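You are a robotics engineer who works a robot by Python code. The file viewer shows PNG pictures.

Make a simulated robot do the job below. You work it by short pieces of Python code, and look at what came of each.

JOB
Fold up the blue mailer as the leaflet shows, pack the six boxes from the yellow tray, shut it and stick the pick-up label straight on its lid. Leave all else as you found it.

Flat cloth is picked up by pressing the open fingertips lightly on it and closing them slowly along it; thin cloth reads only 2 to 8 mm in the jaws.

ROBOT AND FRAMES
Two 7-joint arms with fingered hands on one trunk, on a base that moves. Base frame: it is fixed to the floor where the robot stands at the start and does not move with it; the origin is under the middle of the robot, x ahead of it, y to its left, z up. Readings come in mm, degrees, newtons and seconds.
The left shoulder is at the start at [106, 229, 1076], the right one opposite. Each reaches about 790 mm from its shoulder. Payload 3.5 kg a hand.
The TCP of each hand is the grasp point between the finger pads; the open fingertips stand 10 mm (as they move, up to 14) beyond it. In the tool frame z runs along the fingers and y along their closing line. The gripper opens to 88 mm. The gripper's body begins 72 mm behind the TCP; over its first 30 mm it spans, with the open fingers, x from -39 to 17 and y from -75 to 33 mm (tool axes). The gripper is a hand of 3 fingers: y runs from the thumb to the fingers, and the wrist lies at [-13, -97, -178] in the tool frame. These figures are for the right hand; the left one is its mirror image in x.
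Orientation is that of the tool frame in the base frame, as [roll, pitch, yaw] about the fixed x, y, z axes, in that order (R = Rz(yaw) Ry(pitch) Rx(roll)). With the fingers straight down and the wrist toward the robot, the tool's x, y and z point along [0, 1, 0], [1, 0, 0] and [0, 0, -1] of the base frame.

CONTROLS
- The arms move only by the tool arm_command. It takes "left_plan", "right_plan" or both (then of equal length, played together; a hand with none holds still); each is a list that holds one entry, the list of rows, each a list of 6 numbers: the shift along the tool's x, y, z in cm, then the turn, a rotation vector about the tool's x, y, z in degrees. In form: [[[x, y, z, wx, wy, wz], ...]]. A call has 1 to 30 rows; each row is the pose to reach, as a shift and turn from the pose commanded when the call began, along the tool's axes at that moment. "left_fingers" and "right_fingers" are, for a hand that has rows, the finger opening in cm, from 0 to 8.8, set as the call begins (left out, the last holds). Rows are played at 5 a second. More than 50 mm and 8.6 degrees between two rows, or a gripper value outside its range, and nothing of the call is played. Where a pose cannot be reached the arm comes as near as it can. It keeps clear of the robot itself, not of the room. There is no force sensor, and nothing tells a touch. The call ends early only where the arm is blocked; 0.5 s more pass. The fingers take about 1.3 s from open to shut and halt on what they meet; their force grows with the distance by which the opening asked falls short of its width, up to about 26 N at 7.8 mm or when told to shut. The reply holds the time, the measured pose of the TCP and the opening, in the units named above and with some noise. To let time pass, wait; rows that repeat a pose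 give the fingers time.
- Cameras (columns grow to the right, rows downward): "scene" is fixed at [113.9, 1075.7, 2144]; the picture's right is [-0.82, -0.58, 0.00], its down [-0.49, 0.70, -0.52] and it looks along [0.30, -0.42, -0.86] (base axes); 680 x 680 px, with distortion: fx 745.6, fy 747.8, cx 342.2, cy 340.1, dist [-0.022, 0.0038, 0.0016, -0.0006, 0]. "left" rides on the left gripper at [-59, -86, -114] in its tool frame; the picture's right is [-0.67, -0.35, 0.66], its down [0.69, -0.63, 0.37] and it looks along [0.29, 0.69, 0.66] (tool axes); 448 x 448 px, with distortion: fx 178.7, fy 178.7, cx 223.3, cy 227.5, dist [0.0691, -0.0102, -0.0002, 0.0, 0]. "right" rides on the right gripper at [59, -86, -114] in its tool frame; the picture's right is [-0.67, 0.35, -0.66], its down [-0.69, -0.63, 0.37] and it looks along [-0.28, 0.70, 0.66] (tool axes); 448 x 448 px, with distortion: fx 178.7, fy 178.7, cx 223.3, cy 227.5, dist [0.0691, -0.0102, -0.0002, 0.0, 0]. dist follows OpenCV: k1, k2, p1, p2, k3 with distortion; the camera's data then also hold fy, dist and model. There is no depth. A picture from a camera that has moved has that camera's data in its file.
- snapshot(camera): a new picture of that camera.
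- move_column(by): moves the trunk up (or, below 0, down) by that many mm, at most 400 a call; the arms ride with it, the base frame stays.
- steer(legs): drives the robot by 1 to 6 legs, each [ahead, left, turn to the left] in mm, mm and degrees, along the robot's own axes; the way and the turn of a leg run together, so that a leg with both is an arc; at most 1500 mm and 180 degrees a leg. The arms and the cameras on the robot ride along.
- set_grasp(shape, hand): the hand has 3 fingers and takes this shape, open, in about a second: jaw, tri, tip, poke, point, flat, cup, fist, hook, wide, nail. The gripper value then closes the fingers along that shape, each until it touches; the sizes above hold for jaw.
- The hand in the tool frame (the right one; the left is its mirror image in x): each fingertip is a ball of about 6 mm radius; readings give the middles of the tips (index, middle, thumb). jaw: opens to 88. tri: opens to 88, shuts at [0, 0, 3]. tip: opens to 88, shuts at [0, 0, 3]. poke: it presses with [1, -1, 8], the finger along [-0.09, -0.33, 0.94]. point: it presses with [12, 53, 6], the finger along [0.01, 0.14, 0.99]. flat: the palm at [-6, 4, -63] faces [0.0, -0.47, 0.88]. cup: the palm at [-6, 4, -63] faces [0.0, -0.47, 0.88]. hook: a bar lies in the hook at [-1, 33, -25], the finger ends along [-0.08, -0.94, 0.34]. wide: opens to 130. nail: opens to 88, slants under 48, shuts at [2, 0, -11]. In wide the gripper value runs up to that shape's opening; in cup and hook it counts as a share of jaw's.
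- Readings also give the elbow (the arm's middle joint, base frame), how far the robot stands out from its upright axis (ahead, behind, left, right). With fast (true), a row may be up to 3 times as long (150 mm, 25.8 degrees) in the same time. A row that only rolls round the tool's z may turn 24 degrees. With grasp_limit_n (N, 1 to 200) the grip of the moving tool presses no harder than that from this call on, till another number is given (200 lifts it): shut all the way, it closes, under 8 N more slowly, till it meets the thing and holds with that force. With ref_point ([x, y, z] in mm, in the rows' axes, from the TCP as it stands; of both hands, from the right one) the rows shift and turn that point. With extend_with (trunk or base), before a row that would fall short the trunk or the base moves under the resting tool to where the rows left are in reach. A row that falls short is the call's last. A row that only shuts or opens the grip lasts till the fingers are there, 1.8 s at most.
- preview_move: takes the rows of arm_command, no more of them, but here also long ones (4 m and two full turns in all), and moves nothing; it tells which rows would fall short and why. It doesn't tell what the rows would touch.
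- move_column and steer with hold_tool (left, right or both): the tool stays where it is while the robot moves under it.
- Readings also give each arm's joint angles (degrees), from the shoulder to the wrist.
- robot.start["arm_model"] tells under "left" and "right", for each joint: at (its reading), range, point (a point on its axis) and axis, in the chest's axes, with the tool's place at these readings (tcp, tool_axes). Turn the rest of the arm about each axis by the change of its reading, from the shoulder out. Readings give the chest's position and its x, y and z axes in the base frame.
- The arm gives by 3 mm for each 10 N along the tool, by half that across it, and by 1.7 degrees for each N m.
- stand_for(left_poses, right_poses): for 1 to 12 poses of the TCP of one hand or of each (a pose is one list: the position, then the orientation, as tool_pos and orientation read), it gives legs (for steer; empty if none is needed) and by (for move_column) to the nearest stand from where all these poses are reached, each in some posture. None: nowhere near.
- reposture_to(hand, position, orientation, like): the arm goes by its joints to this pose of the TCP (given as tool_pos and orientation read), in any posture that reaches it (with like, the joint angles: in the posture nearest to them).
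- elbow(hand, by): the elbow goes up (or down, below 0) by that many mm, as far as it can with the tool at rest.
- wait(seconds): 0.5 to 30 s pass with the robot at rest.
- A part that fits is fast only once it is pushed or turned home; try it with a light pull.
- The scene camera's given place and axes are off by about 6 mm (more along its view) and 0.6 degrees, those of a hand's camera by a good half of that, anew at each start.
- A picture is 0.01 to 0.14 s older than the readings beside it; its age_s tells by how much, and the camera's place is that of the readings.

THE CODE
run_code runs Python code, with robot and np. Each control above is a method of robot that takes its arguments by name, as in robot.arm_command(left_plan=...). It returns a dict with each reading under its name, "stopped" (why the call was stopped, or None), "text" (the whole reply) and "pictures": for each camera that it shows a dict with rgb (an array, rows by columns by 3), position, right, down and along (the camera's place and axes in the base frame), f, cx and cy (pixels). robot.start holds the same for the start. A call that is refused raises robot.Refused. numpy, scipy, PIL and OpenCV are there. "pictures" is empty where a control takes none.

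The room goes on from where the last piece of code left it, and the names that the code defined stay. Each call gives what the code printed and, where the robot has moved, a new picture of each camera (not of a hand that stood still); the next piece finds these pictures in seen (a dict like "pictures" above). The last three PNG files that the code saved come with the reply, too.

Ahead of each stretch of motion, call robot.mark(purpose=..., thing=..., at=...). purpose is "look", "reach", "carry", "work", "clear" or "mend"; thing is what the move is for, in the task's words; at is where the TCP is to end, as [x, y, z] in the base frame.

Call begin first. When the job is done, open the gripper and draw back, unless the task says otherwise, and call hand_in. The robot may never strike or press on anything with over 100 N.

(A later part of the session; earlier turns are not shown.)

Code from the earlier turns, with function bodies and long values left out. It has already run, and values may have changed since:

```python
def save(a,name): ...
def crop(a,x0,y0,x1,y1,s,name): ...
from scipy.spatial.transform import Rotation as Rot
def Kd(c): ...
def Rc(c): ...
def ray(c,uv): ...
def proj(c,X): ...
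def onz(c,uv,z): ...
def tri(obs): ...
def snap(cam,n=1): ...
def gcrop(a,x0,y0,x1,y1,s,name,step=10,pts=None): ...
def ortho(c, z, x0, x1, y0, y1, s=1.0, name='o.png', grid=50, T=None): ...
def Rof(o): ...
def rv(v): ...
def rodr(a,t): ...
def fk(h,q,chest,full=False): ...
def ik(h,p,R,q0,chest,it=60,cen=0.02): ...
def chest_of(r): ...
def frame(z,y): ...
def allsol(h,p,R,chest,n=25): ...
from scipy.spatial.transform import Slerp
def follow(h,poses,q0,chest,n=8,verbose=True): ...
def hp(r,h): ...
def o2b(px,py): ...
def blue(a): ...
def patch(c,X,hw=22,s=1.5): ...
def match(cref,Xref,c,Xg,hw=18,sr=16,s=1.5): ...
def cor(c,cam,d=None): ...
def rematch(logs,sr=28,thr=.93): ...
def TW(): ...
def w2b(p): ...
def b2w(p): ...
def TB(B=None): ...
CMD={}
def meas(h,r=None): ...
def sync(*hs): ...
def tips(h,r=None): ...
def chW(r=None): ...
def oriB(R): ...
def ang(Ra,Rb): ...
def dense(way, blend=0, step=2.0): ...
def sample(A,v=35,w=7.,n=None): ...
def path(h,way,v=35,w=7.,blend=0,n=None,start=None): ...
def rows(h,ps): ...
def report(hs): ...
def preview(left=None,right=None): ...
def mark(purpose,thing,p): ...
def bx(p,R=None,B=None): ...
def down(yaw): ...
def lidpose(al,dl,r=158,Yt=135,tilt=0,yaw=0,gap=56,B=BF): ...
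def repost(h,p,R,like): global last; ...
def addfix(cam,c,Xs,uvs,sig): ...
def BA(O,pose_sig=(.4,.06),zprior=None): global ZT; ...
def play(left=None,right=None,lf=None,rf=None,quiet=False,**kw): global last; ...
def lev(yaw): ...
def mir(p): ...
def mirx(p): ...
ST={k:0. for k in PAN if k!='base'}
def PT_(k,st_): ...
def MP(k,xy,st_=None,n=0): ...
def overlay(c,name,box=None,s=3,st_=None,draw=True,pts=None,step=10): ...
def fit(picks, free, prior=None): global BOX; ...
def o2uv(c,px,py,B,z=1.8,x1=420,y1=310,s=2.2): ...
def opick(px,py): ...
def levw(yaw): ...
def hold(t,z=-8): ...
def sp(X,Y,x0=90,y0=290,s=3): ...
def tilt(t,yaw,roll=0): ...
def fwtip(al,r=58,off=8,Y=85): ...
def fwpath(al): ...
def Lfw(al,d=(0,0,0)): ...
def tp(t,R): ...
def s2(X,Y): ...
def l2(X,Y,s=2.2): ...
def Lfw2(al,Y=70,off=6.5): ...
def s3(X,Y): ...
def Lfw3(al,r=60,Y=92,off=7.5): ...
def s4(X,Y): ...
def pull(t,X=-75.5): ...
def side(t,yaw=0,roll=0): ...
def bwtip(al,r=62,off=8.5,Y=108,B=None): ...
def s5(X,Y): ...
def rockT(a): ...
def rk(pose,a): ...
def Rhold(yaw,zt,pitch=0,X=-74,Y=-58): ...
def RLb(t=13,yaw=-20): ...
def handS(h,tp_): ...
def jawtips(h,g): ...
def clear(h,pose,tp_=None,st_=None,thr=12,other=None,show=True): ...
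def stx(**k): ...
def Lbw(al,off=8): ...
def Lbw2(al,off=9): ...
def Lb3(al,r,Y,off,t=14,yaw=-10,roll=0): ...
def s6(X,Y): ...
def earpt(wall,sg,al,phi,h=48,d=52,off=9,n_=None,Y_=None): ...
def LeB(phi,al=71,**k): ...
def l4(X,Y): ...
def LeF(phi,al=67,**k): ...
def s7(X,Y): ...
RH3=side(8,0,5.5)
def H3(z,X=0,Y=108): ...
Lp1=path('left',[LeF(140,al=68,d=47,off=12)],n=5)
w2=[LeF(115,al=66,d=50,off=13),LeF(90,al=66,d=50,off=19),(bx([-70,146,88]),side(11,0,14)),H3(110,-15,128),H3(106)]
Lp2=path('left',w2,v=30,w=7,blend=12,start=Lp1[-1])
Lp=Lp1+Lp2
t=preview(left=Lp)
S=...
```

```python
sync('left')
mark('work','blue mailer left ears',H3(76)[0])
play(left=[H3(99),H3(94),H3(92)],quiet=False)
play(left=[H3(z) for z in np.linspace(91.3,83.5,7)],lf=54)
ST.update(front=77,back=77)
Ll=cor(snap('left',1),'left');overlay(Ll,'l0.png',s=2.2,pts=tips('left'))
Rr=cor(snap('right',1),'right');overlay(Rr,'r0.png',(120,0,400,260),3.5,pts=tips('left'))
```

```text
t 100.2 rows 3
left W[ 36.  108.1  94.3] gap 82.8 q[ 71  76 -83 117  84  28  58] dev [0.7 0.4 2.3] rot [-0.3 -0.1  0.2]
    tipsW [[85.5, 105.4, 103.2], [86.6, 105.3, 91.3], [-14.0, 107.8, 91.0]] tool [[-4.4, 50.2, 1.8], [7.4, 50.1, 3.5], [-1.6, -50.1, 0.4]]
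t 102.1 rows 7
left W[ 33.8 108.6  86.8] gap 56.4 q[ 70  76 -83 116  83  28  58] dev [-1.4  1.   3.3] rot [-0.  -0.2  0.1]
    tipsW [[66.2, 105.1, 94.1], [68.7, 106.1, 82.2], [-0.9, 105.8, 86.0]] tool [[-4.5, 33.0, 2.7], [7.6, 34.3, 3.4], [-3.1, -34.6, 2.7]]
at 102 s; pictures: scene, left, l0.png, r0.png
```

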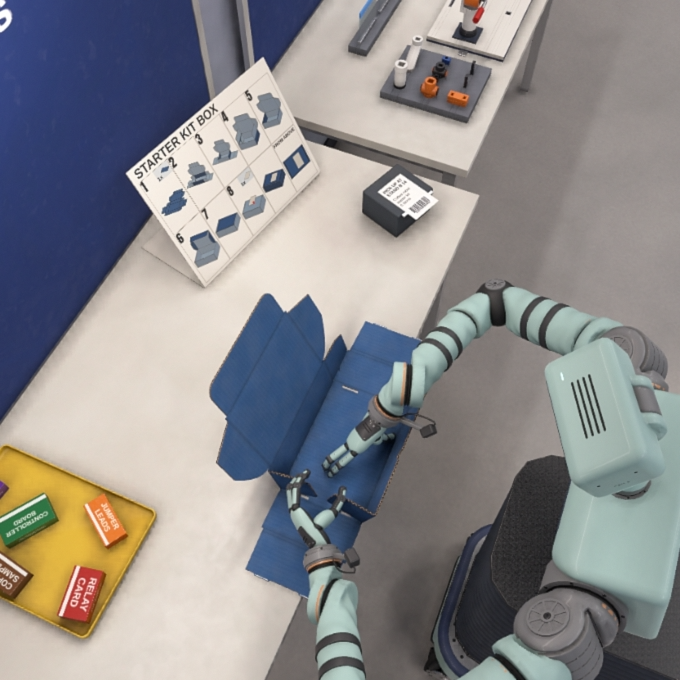

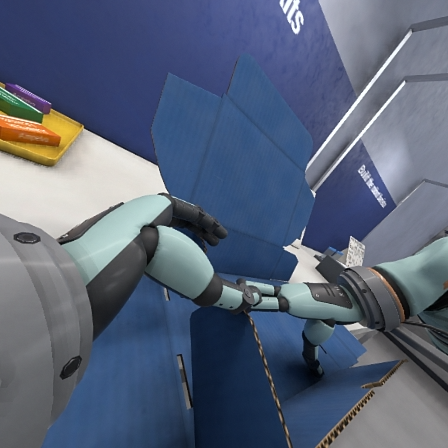

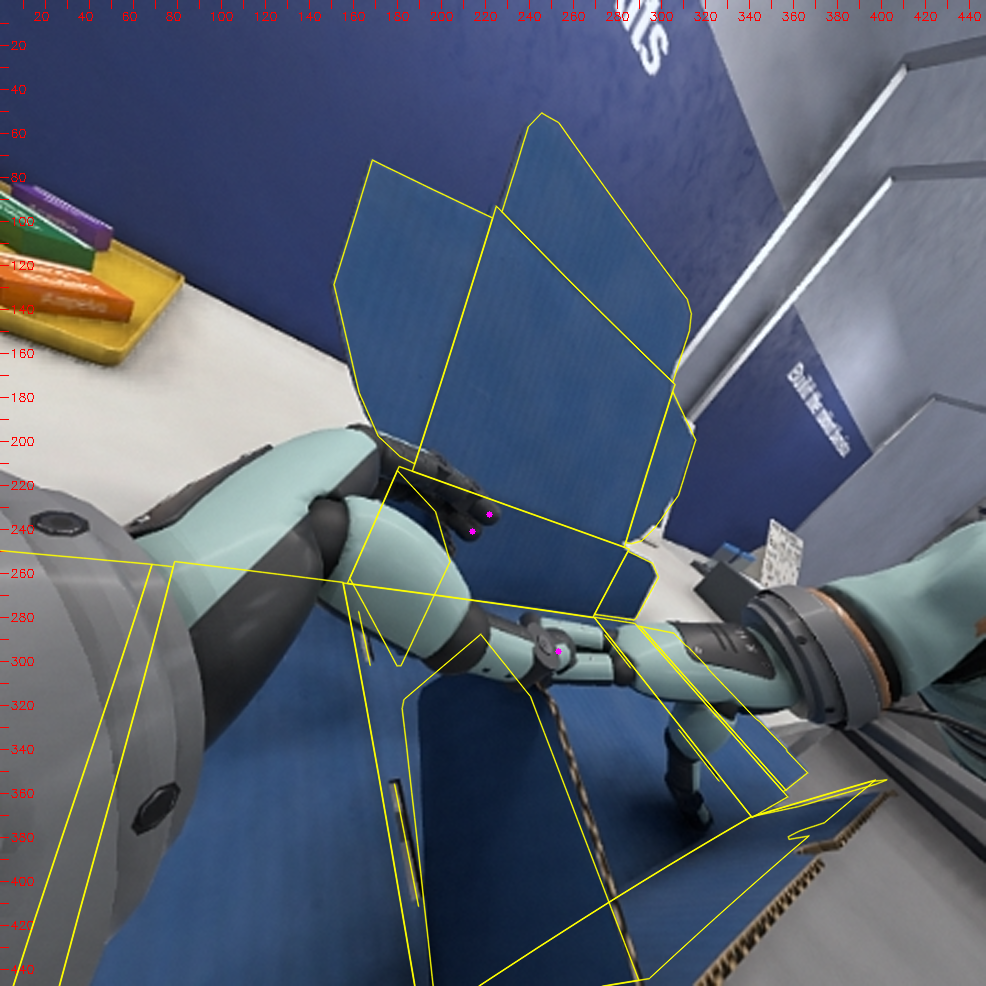

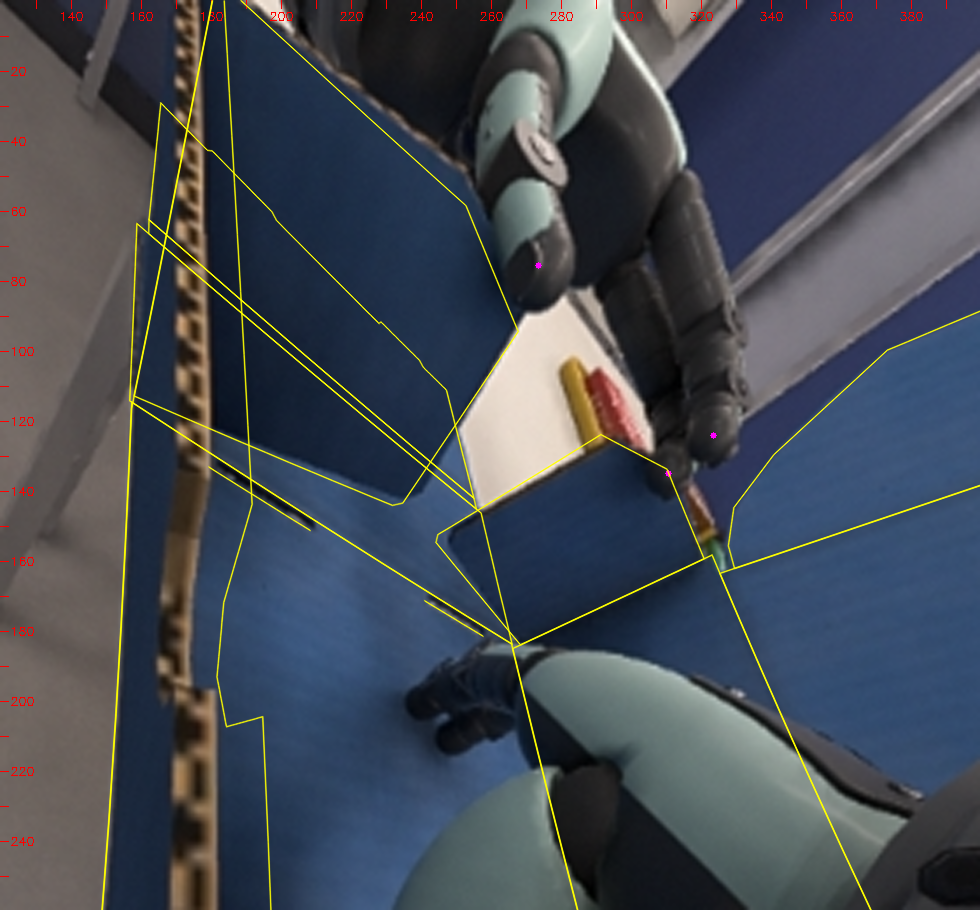

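```python
play(left=[H3(z,1,107) for z in np.linspace(82.5,68.5,9)],lf=18)
ST.update(front=89,back=89)
Ll=cor(snap('left',1),'left');overlay(Ll,'l0.png',s=2.2,pts=tips('left'))
Rr=cor(snap('right',1),'right');overlay(Rr,'r0.png',(120,0,400,260),3.5,pts=tips('left'))
```

```text
t 104.5 rows 9
left W[ 34.4 104.6  83.6] gap 56.7 q[ 70  74 -82 114  82  29  58] dev [-1.8 -2.  15.1] rot [-0.1 -1.3  0. ]
    tipsW [[66.7, 101.1, 91.5], [65.0, 103.1, 79.1], [1.8, 101.2, 83.5]] tool [[-4.5, 33.0, 2.7], [7.8, 29.8, 2.4], [-4.3, -32.4, 3.2]]
at 104 s; pictures: scene, left, l0.png, r0.png
```

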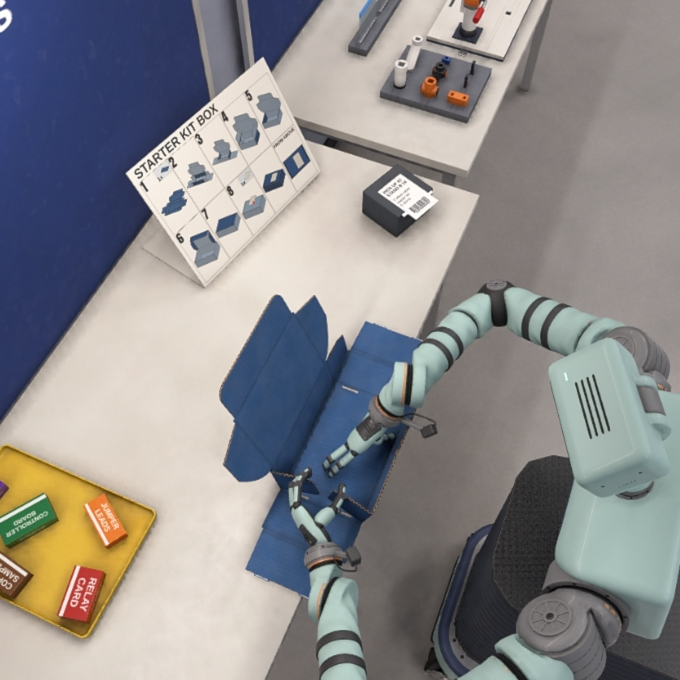

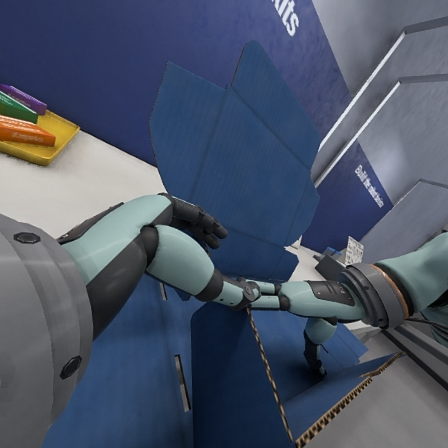

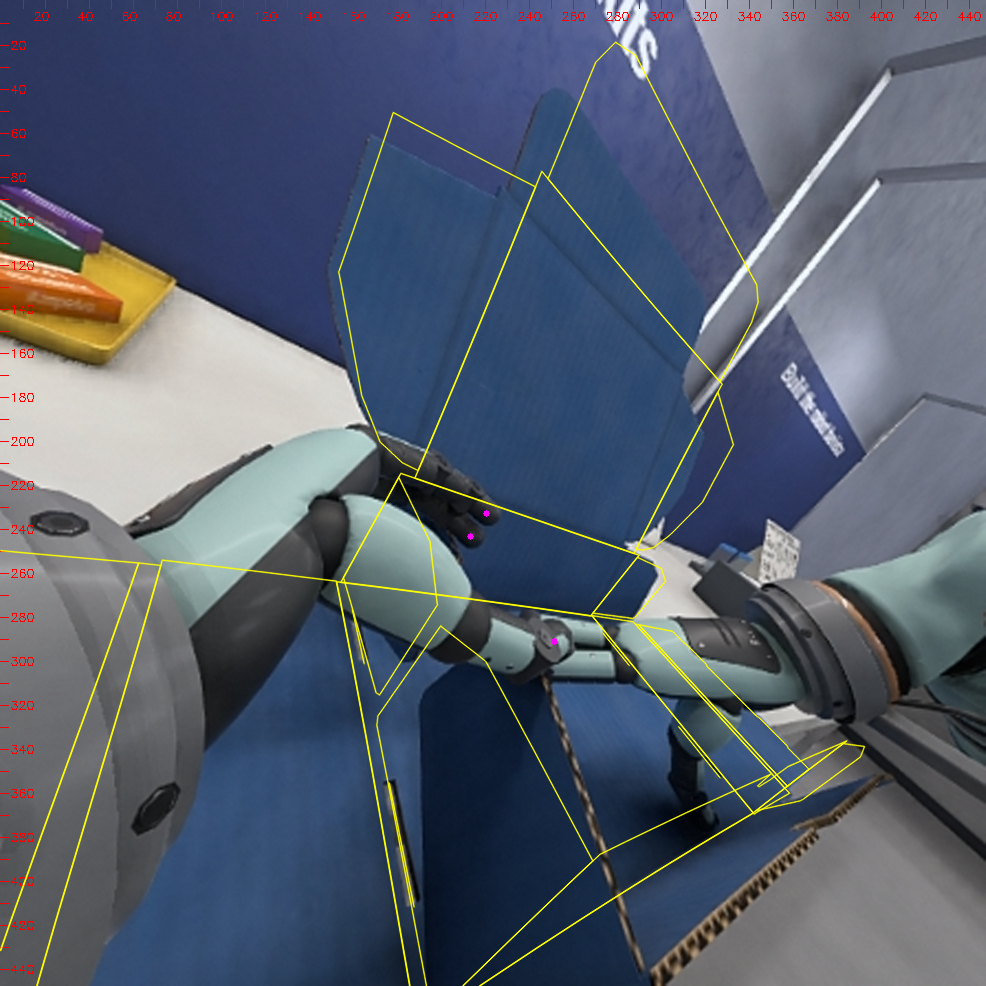

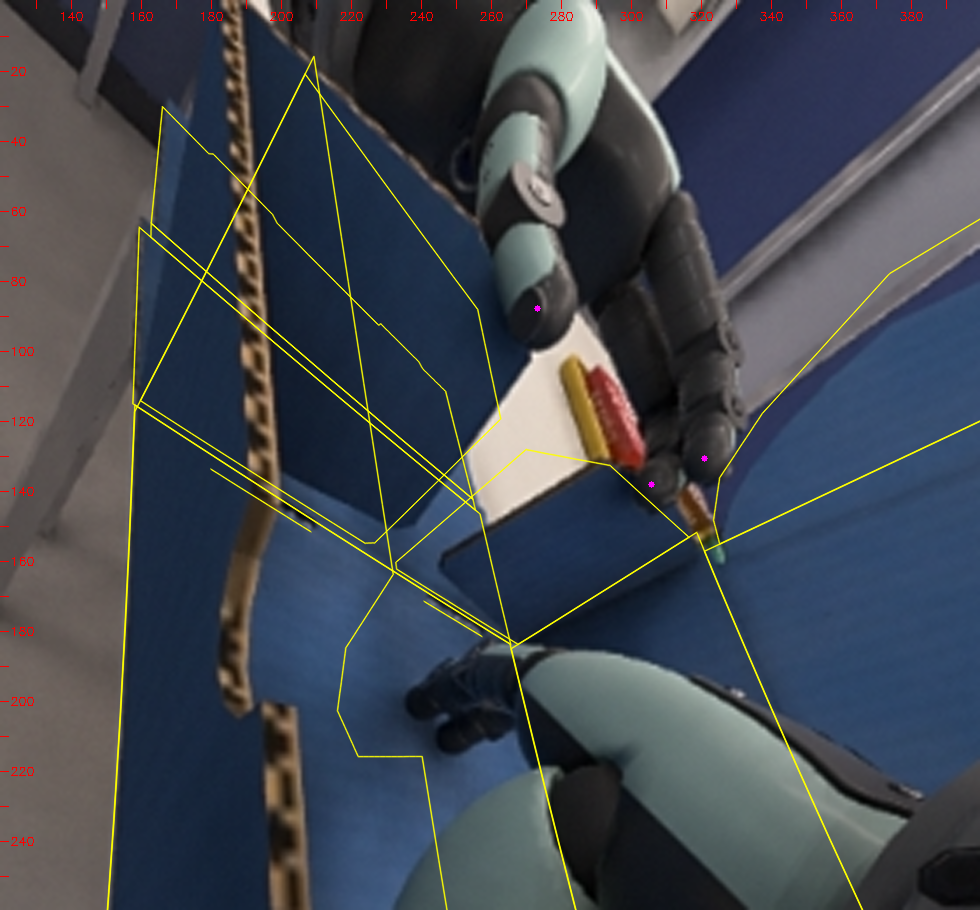

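```python
mark('mend','blue mailer left ears',H3(81)[0])
play(left=[H3(z,1,107) for z in (76,81,81.5,81,80.5)],lf=44)
ST.update(front=79,back=81,eFL=95,eBL=95)
Ll=cor(snap('left',1),'left');overlay(Ll,'l0.png',s=2.2,pts=tips('left'))
Rr=cor(snap('right',1),'right');overlay(Rr,'r0.png',(120,0,400,260),3.5,pts=tips('left')); report(['right'])
```

```text
t 106.0 rows 5
left W[ 36.4 106.3  91.8] gap 58.8 q[ 71  76 -82 116  83  28  58] dev [ 0.2 -0.4 11.3] rot [ 0.  -0.8  0.1]
    tipsW [[68.7, 102.7, 99.4], [70.3, 104.3, 84.0], [1.8, 106.3, 85.6]] tool [[-4.5, 33.0, 2.7], [11.1, 32.9, 3.3], [2.3, -35.1, 0.6]]
right W[ 6.9  2.3 -4.7] gap 129.5 q[ 66  41 -52 113  75 -80  45] dev [2.4 0.7 6.8] rot [ 0.6 -0.9  0.1]
    tipsW [[43.0, 63.4, 9.0], [54.9, 54.4, 8.2], [-36.3, -54.3, 6.6]] tool [[5.2, 71.0, -12.3], [-9.7, 70.4, -11.4], [3.0, -70.9, -12.9]]
at 106 s; pictures: scene, left, l0.png, r0.png
```

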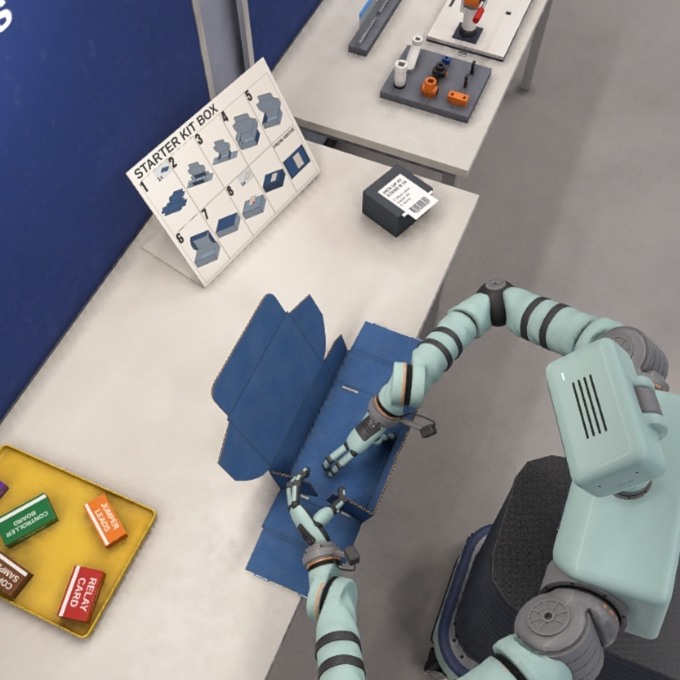

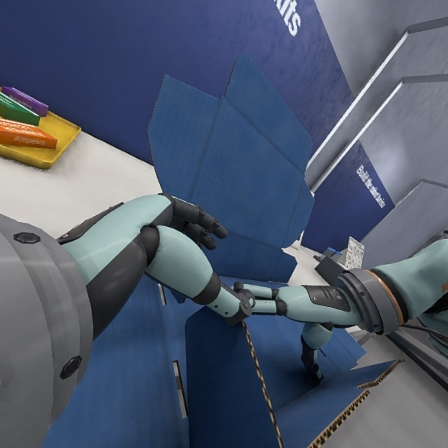

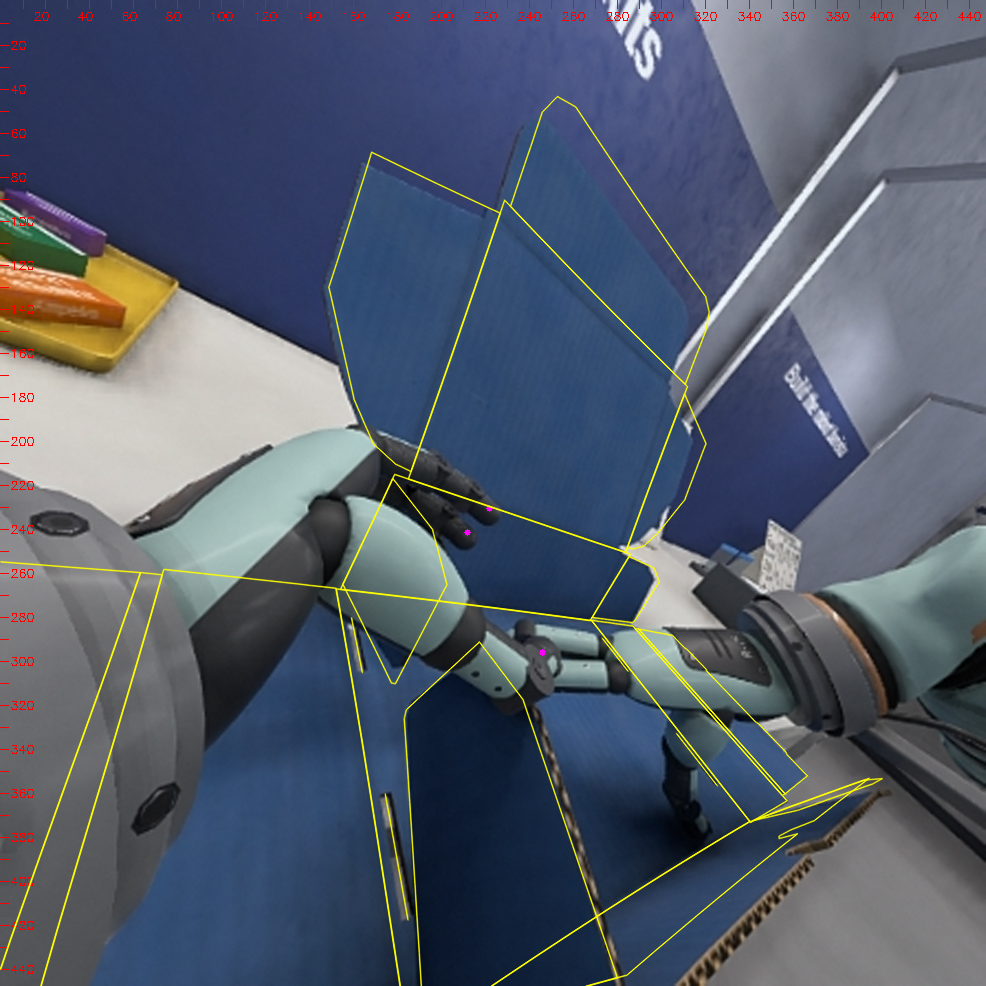

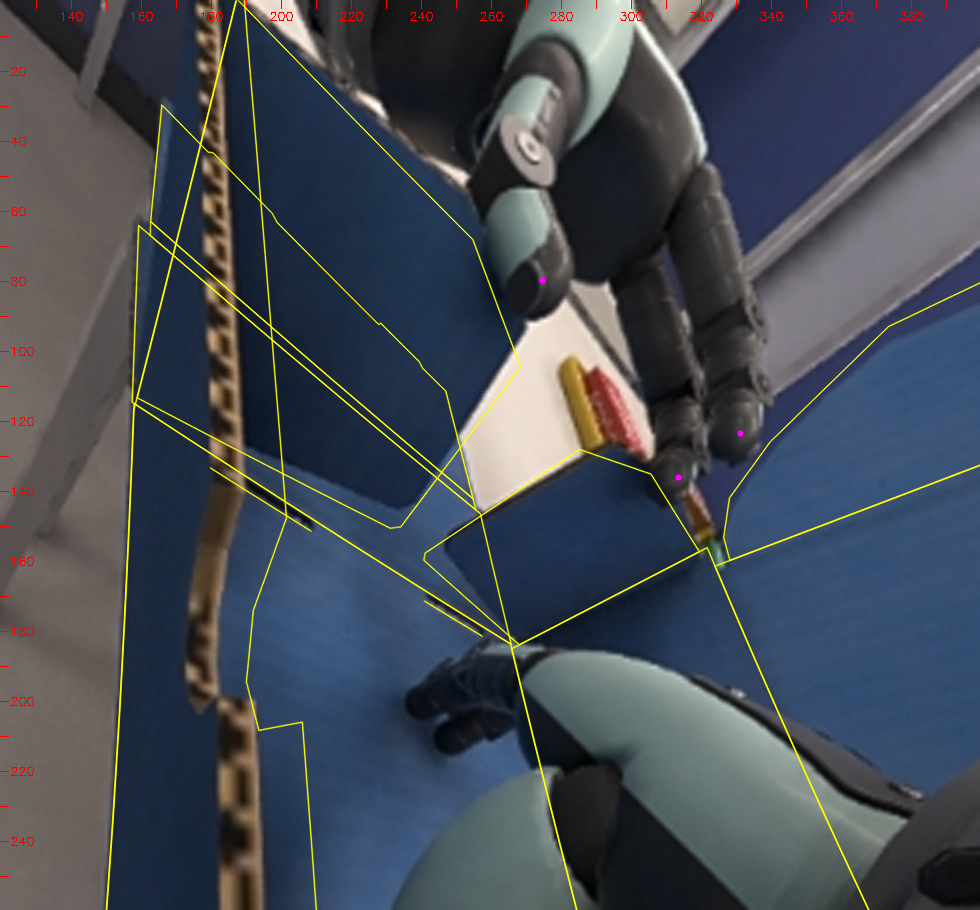

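```python
sync('left')
def H3r(z,roll,t=8,X=0,Y=107): return bx([X,Y,z],side(t,0,roll))
play(left=[H3r(90.5,6.5),H3r(89.5,7)],lf=66)
mark('work','blue mailer left ears',H3(74)[0])
play(left=[H3r(84.5,9,9),H3r(80,12,10),H3r(76.5,14,11),H3r(74.5,15,11)],lf=16)
ST.update(front=88,back=88,eFL=95,eBL=95)
Ll=cor(snap('left',1),'left');overlay(Ll,'l0.png',s=2.2,pts=tips('left'))
Rr=cor(snap('right',1),'right');overlay(Rr,'r0.png',(120,0,400,260),3.5,pts=tips('left')); report(['right'])
```

```text
t 107.1 rows 2
left W[ 35.7 107.2  87.5] gap 68.9 q[ 70  75 -82 116  82  28  58] dev [ 0.4  0.6 -2. ] rot [-0.1  0.5  0.2]
    tipsW [[73.6, 103.2, 96.3], [80.7, 105.1, 84.6], [-7.3, 106.4, 86.5]] tool [[-5.0, 38.7, 3.1], [7.6, 44.4, 2.8], [-4.0, -42.8, 0.7]]
t 108.7 rows 4
left W[ 32.6 109.4  69.2] gap 11.5 q[ 68  73 -82 112  73  32  54] dev [-2.7  2.8 -5.3] rot [-0.2  0.2  0.2]
    tipsW [[44.2, 104.2, 76.6], [45.1, 107.4, 64.8], [22.0, 107.7, 66.7]] tool [[-5.1, 13.3, 3.8], [6.9, 11.1, 2.9], [-0.7, -10.7, 2.1]]
right W[ 6.6  2.7 -4.6] gap 129.1 q[ 66  41 -52 113  75 -80  45] dev [2.1 1.1 6.9] rot [ 0.7 -1.  -0.1]
    tipsW [[42.8, 63.6, 9.2], [54.6, 55.0, 8.4], [-35.4, -54.9, 6.6]] tool [[5.2, 71.0, -12.3], [-9.4, 70.7, -11.4], [1.2, -71.0, -12.9]]
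at 110 s; pictures: scene, left, l0.png, r0.png
```

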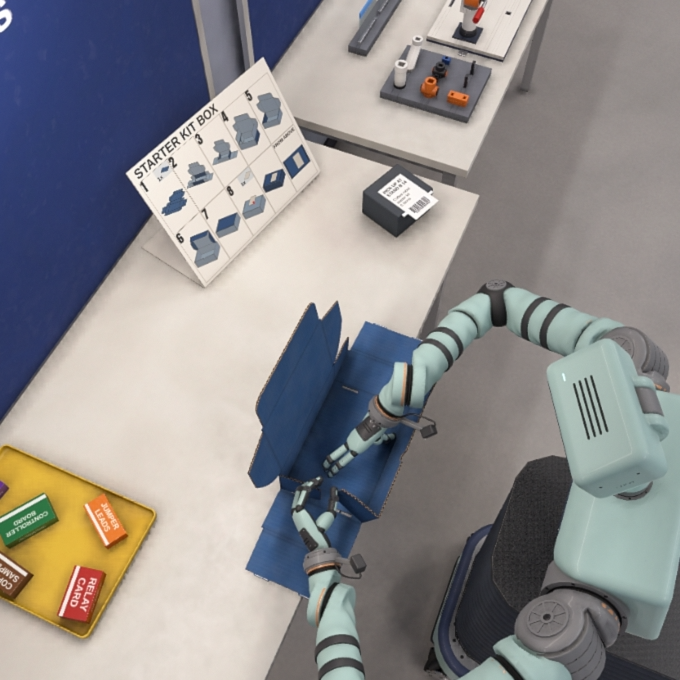

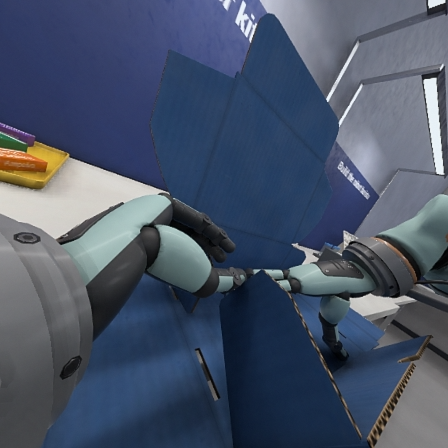

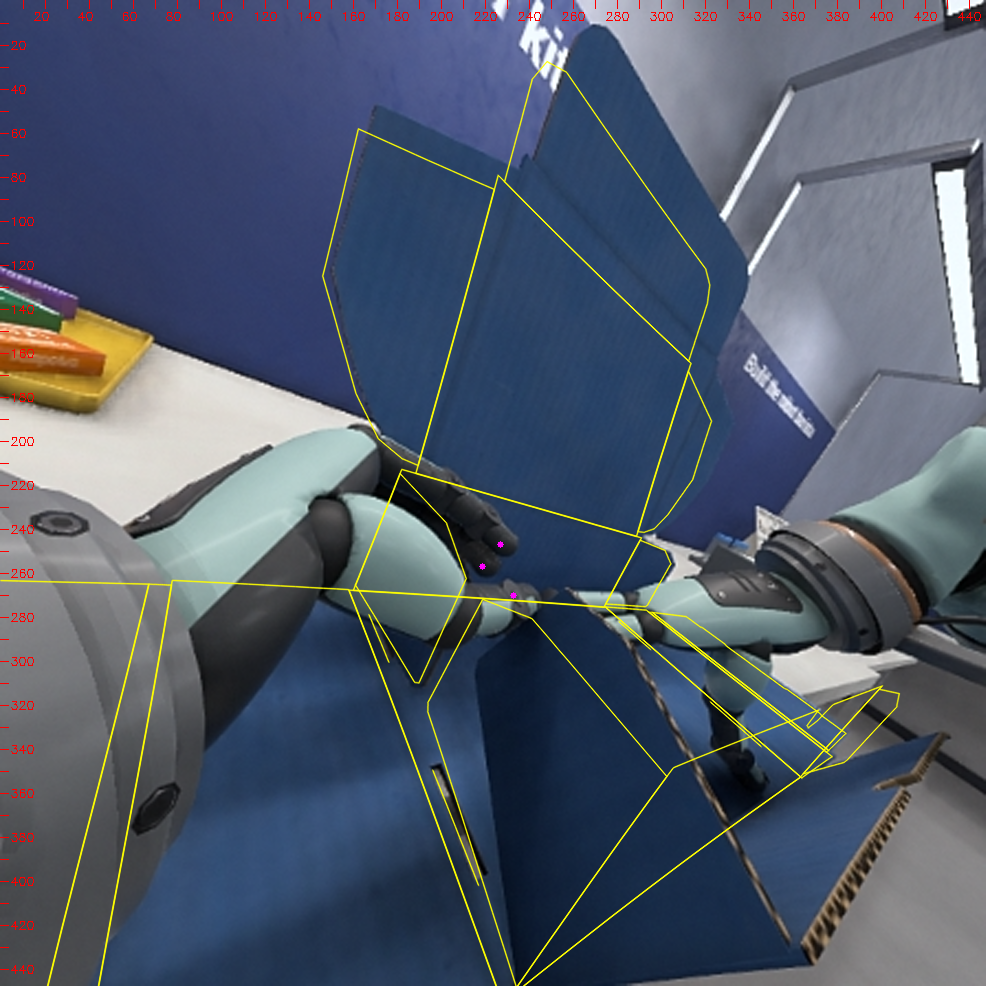

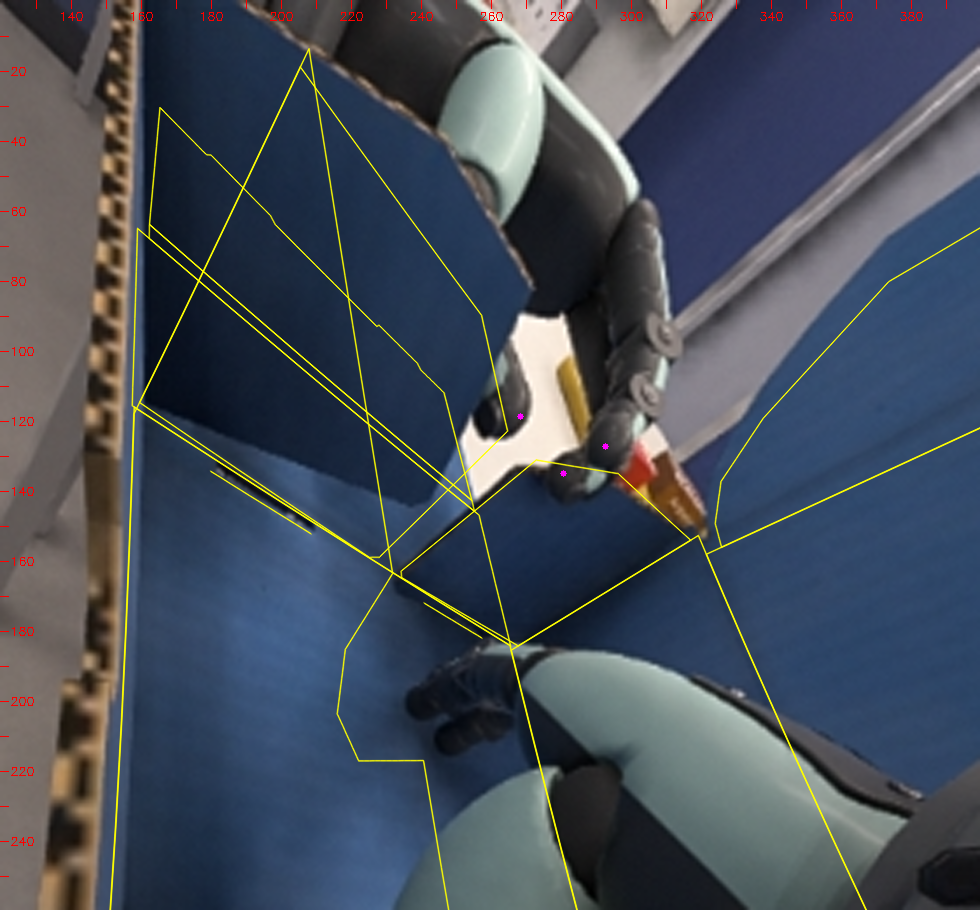

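```python
CMD['left']=(CMD['left'][0]-np.array([.2,-.4,11.3]),rv([0,.8,-.1])@CMD['left'][1])
S=cor(snap('scene',1),'scene')
ST.update(front=66,back=91,eFL=108,eBL=95,lid=-10)
fit([(Ll,'dL',(286,180),l2(375,106)),(Ll,'lid',(316,114),l2(525,156)),(Ll,'eFL',(-138,199.5),l2(540,608)),(Ll,'eFL',(-150.5,174),l2(598,612)),(Ll,'eFL',(-154,122.5),l2(795,948)),(Ll,'eFR',(-138,-199.5),l2(947,737)),(Ll,'front',(-156.5,11),l2(906,792)),(Ll,'base',(-26,119.3),l2(437,766)),(S,'eBR',(138,-199.5),(349.5,337.5)),(S,'iL',(75.5,280),(245.5,569)),(S,'iR',(75.5,-280),(365.3,321.4)),(S,'dR',(286,-180),(337.5,300.5))],['x','y','th','front','back','lid','eFL','eFR'])
overlay(Ll,'l0.png',s=2.2);overlay(S,'s0.png',(220,270,480,630),3)
def mR(R): return np.diag([1,-1,1.])@R@np.diag([-1,1,1.])
def sideR(t,yaw=0,roll=0): return mR(side(t,yaw,roll))
THr=np.array([-.3,-50,1.1]); FIr=np.array([-2.5,50.5,2.6])
def ReB(phi,al=91,**k):
    R=sideR(11,np.interp(phi,[0,90],[-3,3]),0); return earpt('back',-1,al,phi,h=50,**k)-R@THr,R
r0=CMD['right']; e0_=ReB(0,d=60,off=24); sl_=Slerp([0,1],Rot.from_matrix([r0[1],e0_[1]]))
way=[(r0[0]+[0,-3,30],r0[1]),(np.array([15,-45,112.]),sl_(.15).as_matrix()),(np.array([50,-170,118.]),sl_(.6).as_matrix()),(np.array([110,-232,75.]),sl_(.95).as_matrix()),ReB(0,d=98,off=26),e0_]
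Rp=path('right',way,v=38,w=7.5,blend=16)
for i,p in enumerate(Rp): print(i,end='');clear('right',p,max(88,130-12*i),thr=9,other=('left',meas('left')))
t=preview(right=Rp)
```

```text
{'x': 32.3, 'y': -0.9, 'th': 0.2, 'front': 70.9, 'back': 90.4, 'lid': -8.7, 'eFL': 93.0, 'eFR': -7.5} res [[0.1, 0.3], [0.7, 0.9], [-0.7, -6.6], [3.7, 16.6], [-1.9, 0.9], [-4.2, 3.3], [-0.7, -2.3], [-0.2, 5.4], [-0.1, -0.8], [1.8, -0.1], [1.6, 0.1], [0.0, 0.1]]
0    
1    
2    
3    
4    
5    
6    
7    
8    
9    mid-dR 6
10    idxT-dR 2, idx-dR 2
11    
12    
13    
14    
15    
16    
17    
every row is in reach
at 110 s; pictures: scene, l0.png, s0.png
```

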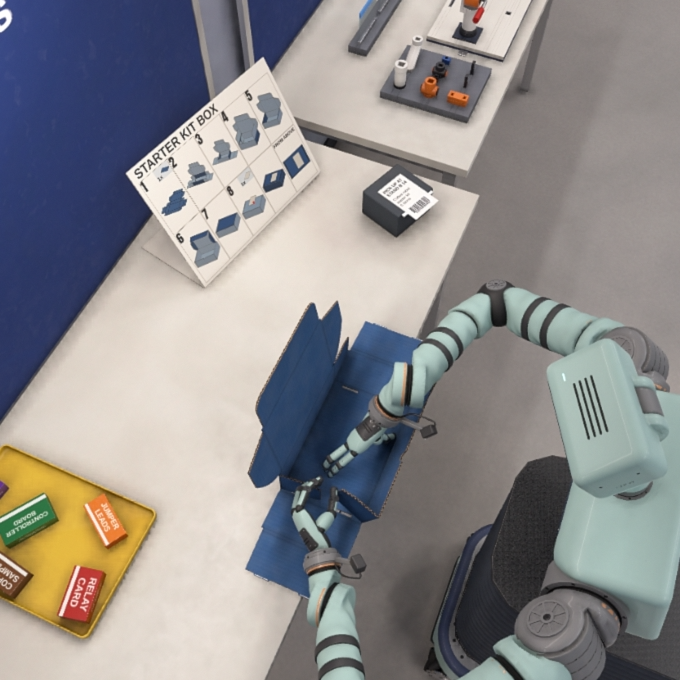

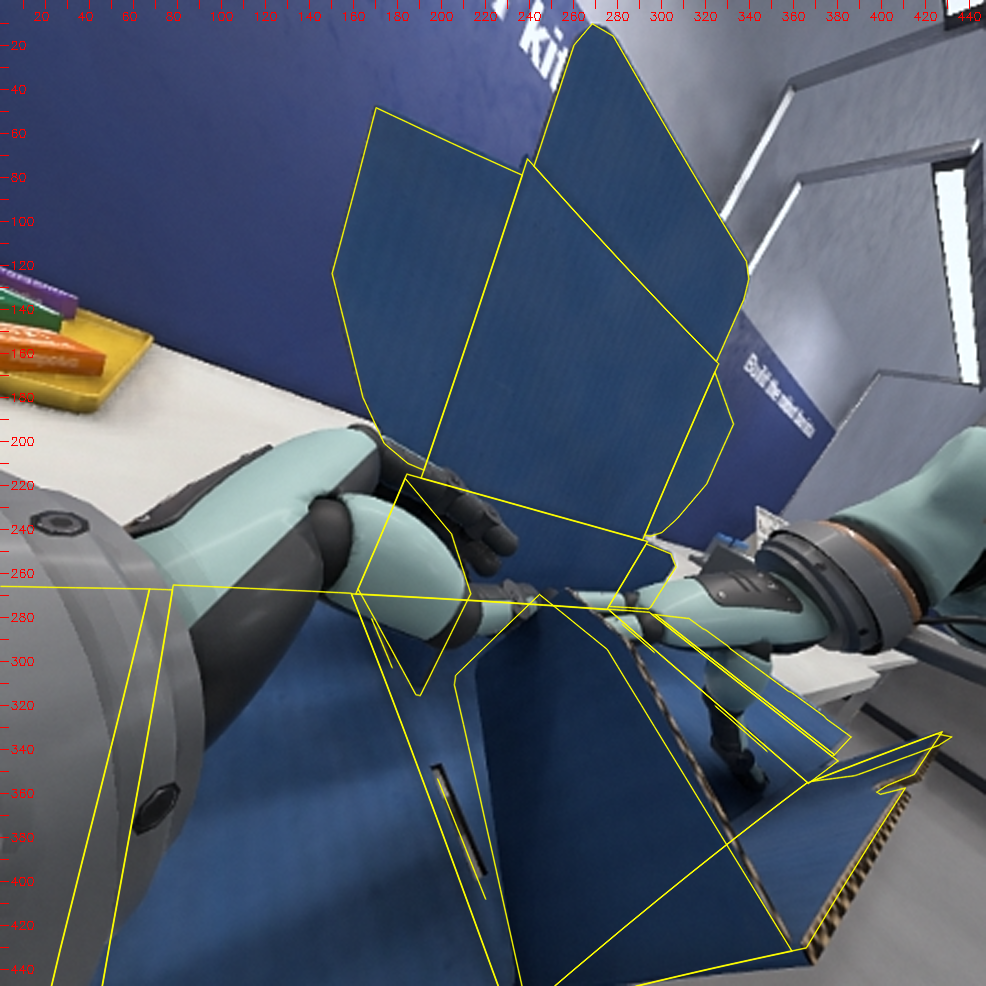

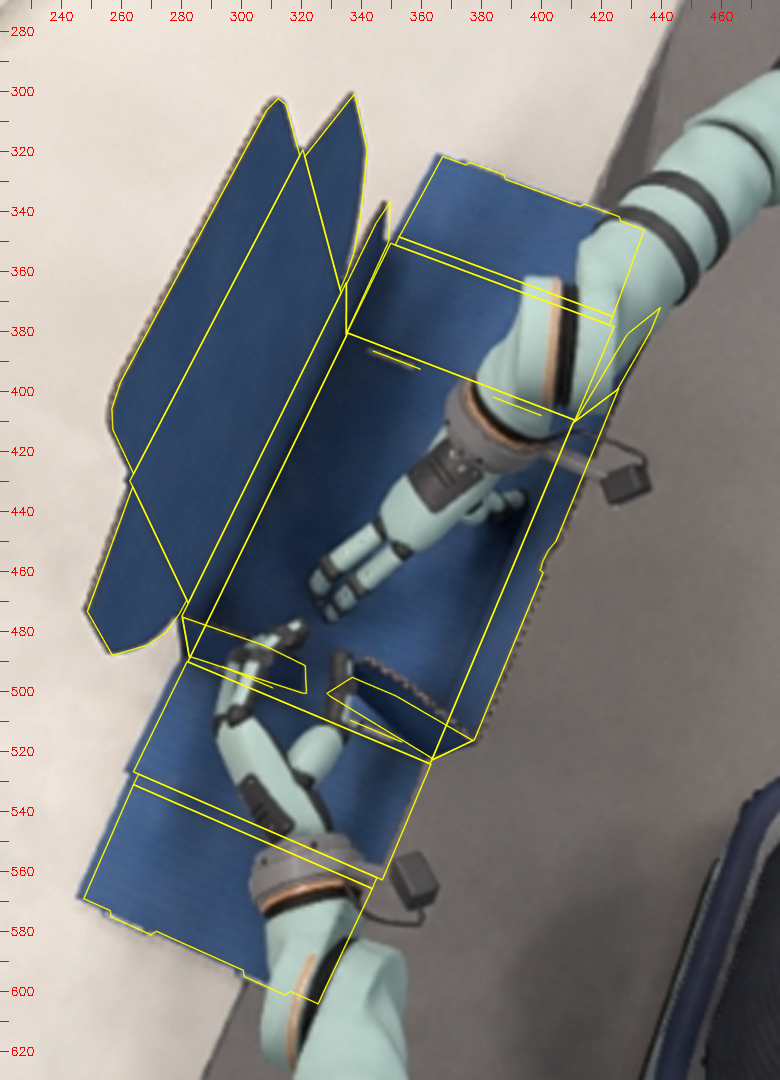

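```python
ST.update(x=35.7,y=-0.3,th=0.2,eFL=108,front=69); BOX=[35.7,-0.3,0.2]
S=cor(snap('scene',4),'scene'); Lc=cor(snap('left',3),'left'); Rc_=cor(snap('right',3),'right')
overlay(S,'s.png',(90,290,390,590),3); overlay(Lc,'l.png',None,2.2); overlay(Rc_,'r.png',None,2.2)
report(['left','right'])
```

```text
left W[ 32.6 109.4  69.2] gap 11.5 q[ 68  73 -82 112  73  32  54] dev [-2.5  2.4  6. ] rot [-0.2 -0.6  0.3]
    tipsW [[44.2, 104.2, 76.6], [45.1, 107.4, 64.8], [22.0, 107.7, 66.7]] tool [[-5.1, 13.3, 3.8], [6.9, 11.1, 2.9], [-0.7, -10.7, 2.1]]
right W[ 6.6  2.7 -4.6] gap 129.1 q[ 66  41 -52 113  75 -80  45] dev [2.1 1.1 6.9] rot [ 0.7 -1.  -0.1]
    tipsW [[42.8, 63.6, 9.2], [54.6, 55.0, 8.4], [-35.4, -54.9, 6.6]] tool [[5.2, 71.0, -12.3], [-9.4, 70.7, -11.4], [1.2, -71.0, -12.9]]
at 110 s; pictures: s.png, l.png, r.png
```

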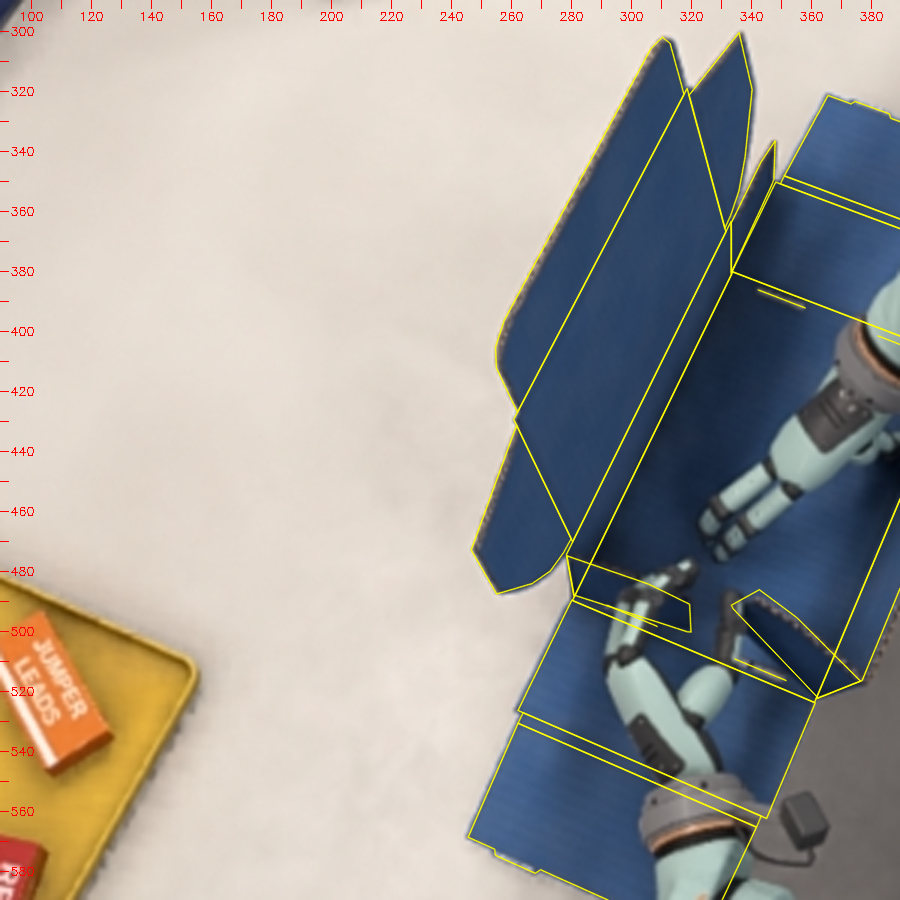

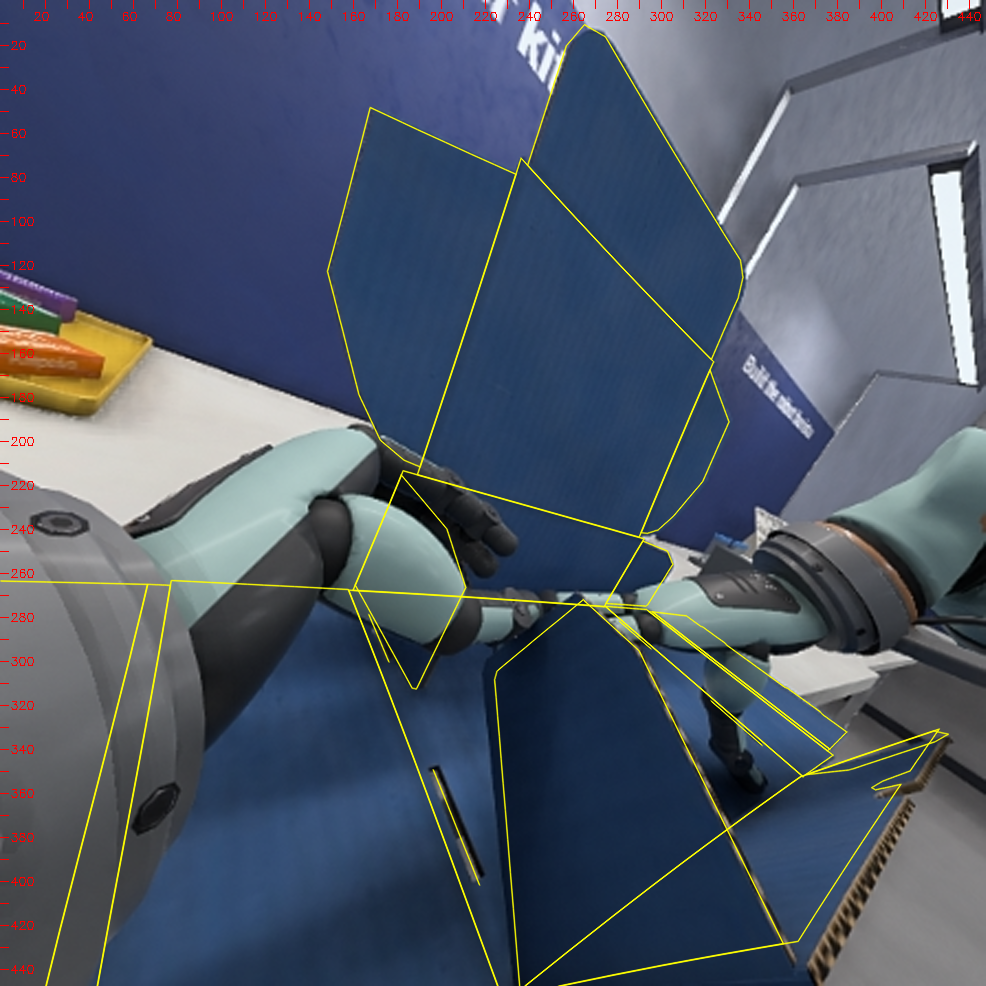

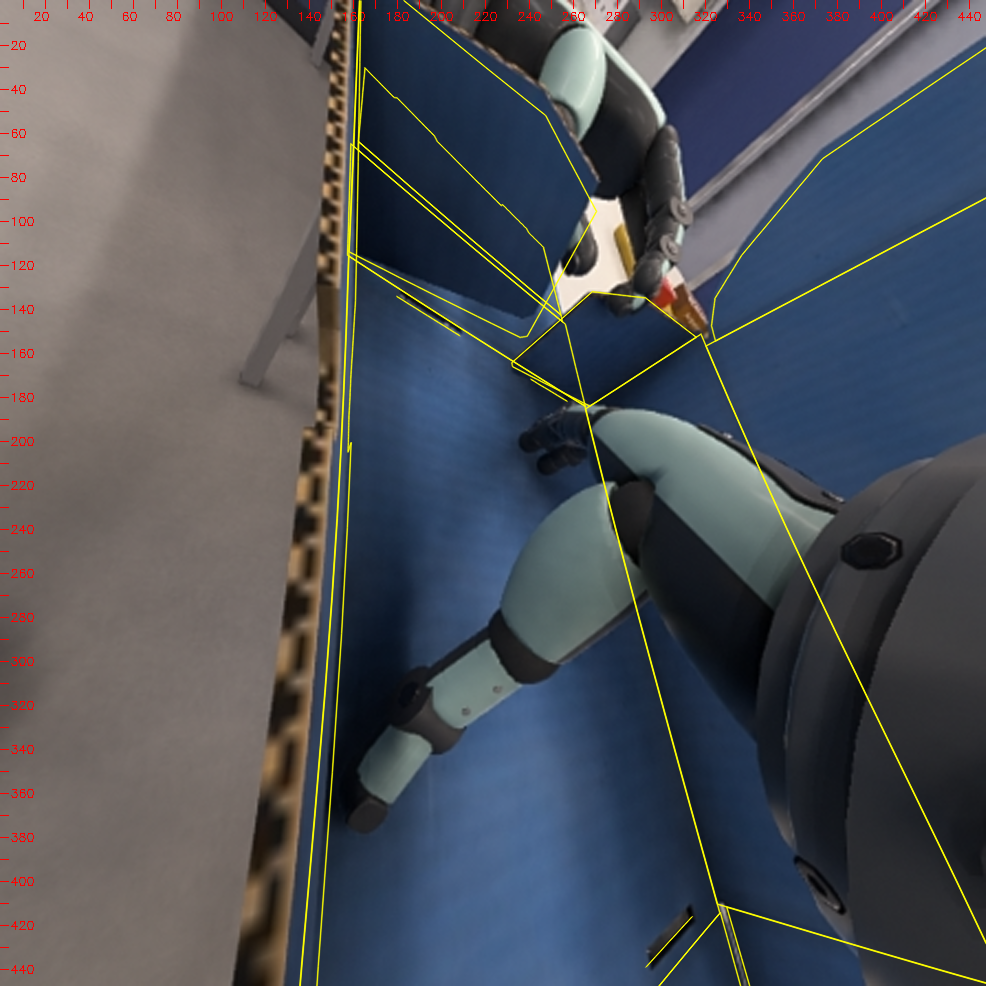

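```python
ST.update(eFL=106,front=68.5)
r0,R0=CMD['right']; print(r0,R0.round(2))
e1=ReB(0,d=100,off=26); e2=ReB(0,d=60,off=24); print(e1[0],e2[0])
sl=Slerp([0,1],Rot.from_matrix([R0,e1[1]])); S_=lambda t:sl(t).as_matrix()
way=[(r0+[0,-3,30],R0),((12,-45,112),S_(.15)),((35,-175,120),S_(.55)),((95,-250,80),S_(.88)),(e1[0]+[0,-8,2],e1[1]),e2]
Rp=path('right',way,v=42,w=8,blend=25); print(len(Rp))
lp=meas('left')
for i,p in enumerate(Rp):
    g=np.interp(i,[0,4],[130,88]); print(i,p[0].round(),end=''); clear('right',p,g,other=('left',lp))
preview(right=Rp)
```

```text
[  4.47   1.61 -11.55] [[-0.82  0.57  0.  ]
 [ 0.57  0.82  0.  ]
 [ 0.    0.   -1.  ]]
[ 193.08 -220.83   52.45] [ 190.95 -180.84   52.42]
17
0 [ 5. -1.  8.]    thbT-front 8, thb-front 10
1 [  6. -13.  42.]    
2 [  9. -29.  79.]    
3 [ 13. -50. 110.]    
4 [ 18. -77. 114.]    
5 [  22. -104.  116.]    
6 [  27. -131.  117.]    
7 [  32. -158.  119.]    
8 [  41. -182.  116.]    
9 [  56. -201.  106.]    
10 [  71. -220.   96.]    
11 [  86. -238.   86.]    
12 [ 114. -246.   75.]    
13 [ 152. -238.   65.]    
14 [ 189. -226.   55.]    
15 [ 192. -195.   53.]    
16 [ 191. -181.   52.]    
every row is in reach
at 110 s; pictures: scene
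```

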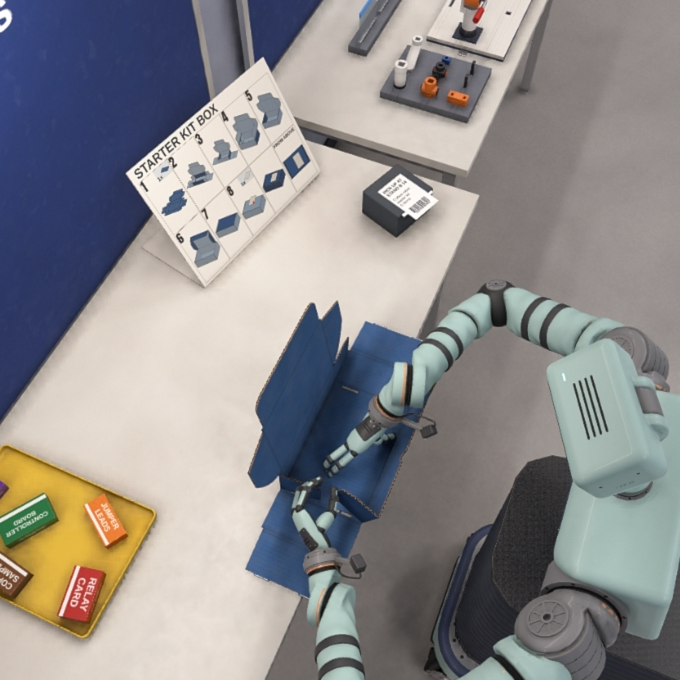

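```python
mark('reach','right back ear of the mailer',Rp[-1][0])
play(right=Rp,rf=88); report(['left'])
S=cor(snap('scene',3),'scene'); Lc=cor(snap('left',2),'left'); Rc_=cor(snap('right',2),'right')
overlay(S,'s.png',(190,260,490,560),3); overlay(Lc,'l.png',None,2.2); overlay(Rc_,'r.png',None,2.2)
```

```text
t 114.1 rows 17
right W[ 193.3 -182.2   52.7] gap 88.2 q[ 51  41 -15  64 134 -57  22] dev [ 2.3 -1.3  0.2] rot [-0.3 -0.3 -0. ]
    tipsW [[242.6, -176.4, 58.0], [242.8, -178.0, 43.4], [143.3, -183.1, 53.2]] tool [[5.6, 49.6, 2.1], [-9.0, 49.6, 3.4], [1.1, -50.0, 1.5]]
left W[ 35.3 107.4  69.8] gap 16.2 q[ 68  74 -82 113  73  32  54] dev [0.3 0.4 6.6] rot [-0.1 -1.1  0.3]
    tipsW [[47.3, 102.7, 77.9], [51.3, 105.3, 63.9], [21.3, 105.5, 65.5]] tool [[-5.4, 13.9, 3.2], [9.4, 14.0, 3.3], [0.0, -14.6, 2.6]]
at 114 s; pictures: scene, right, s.png, l.png, r.png
```

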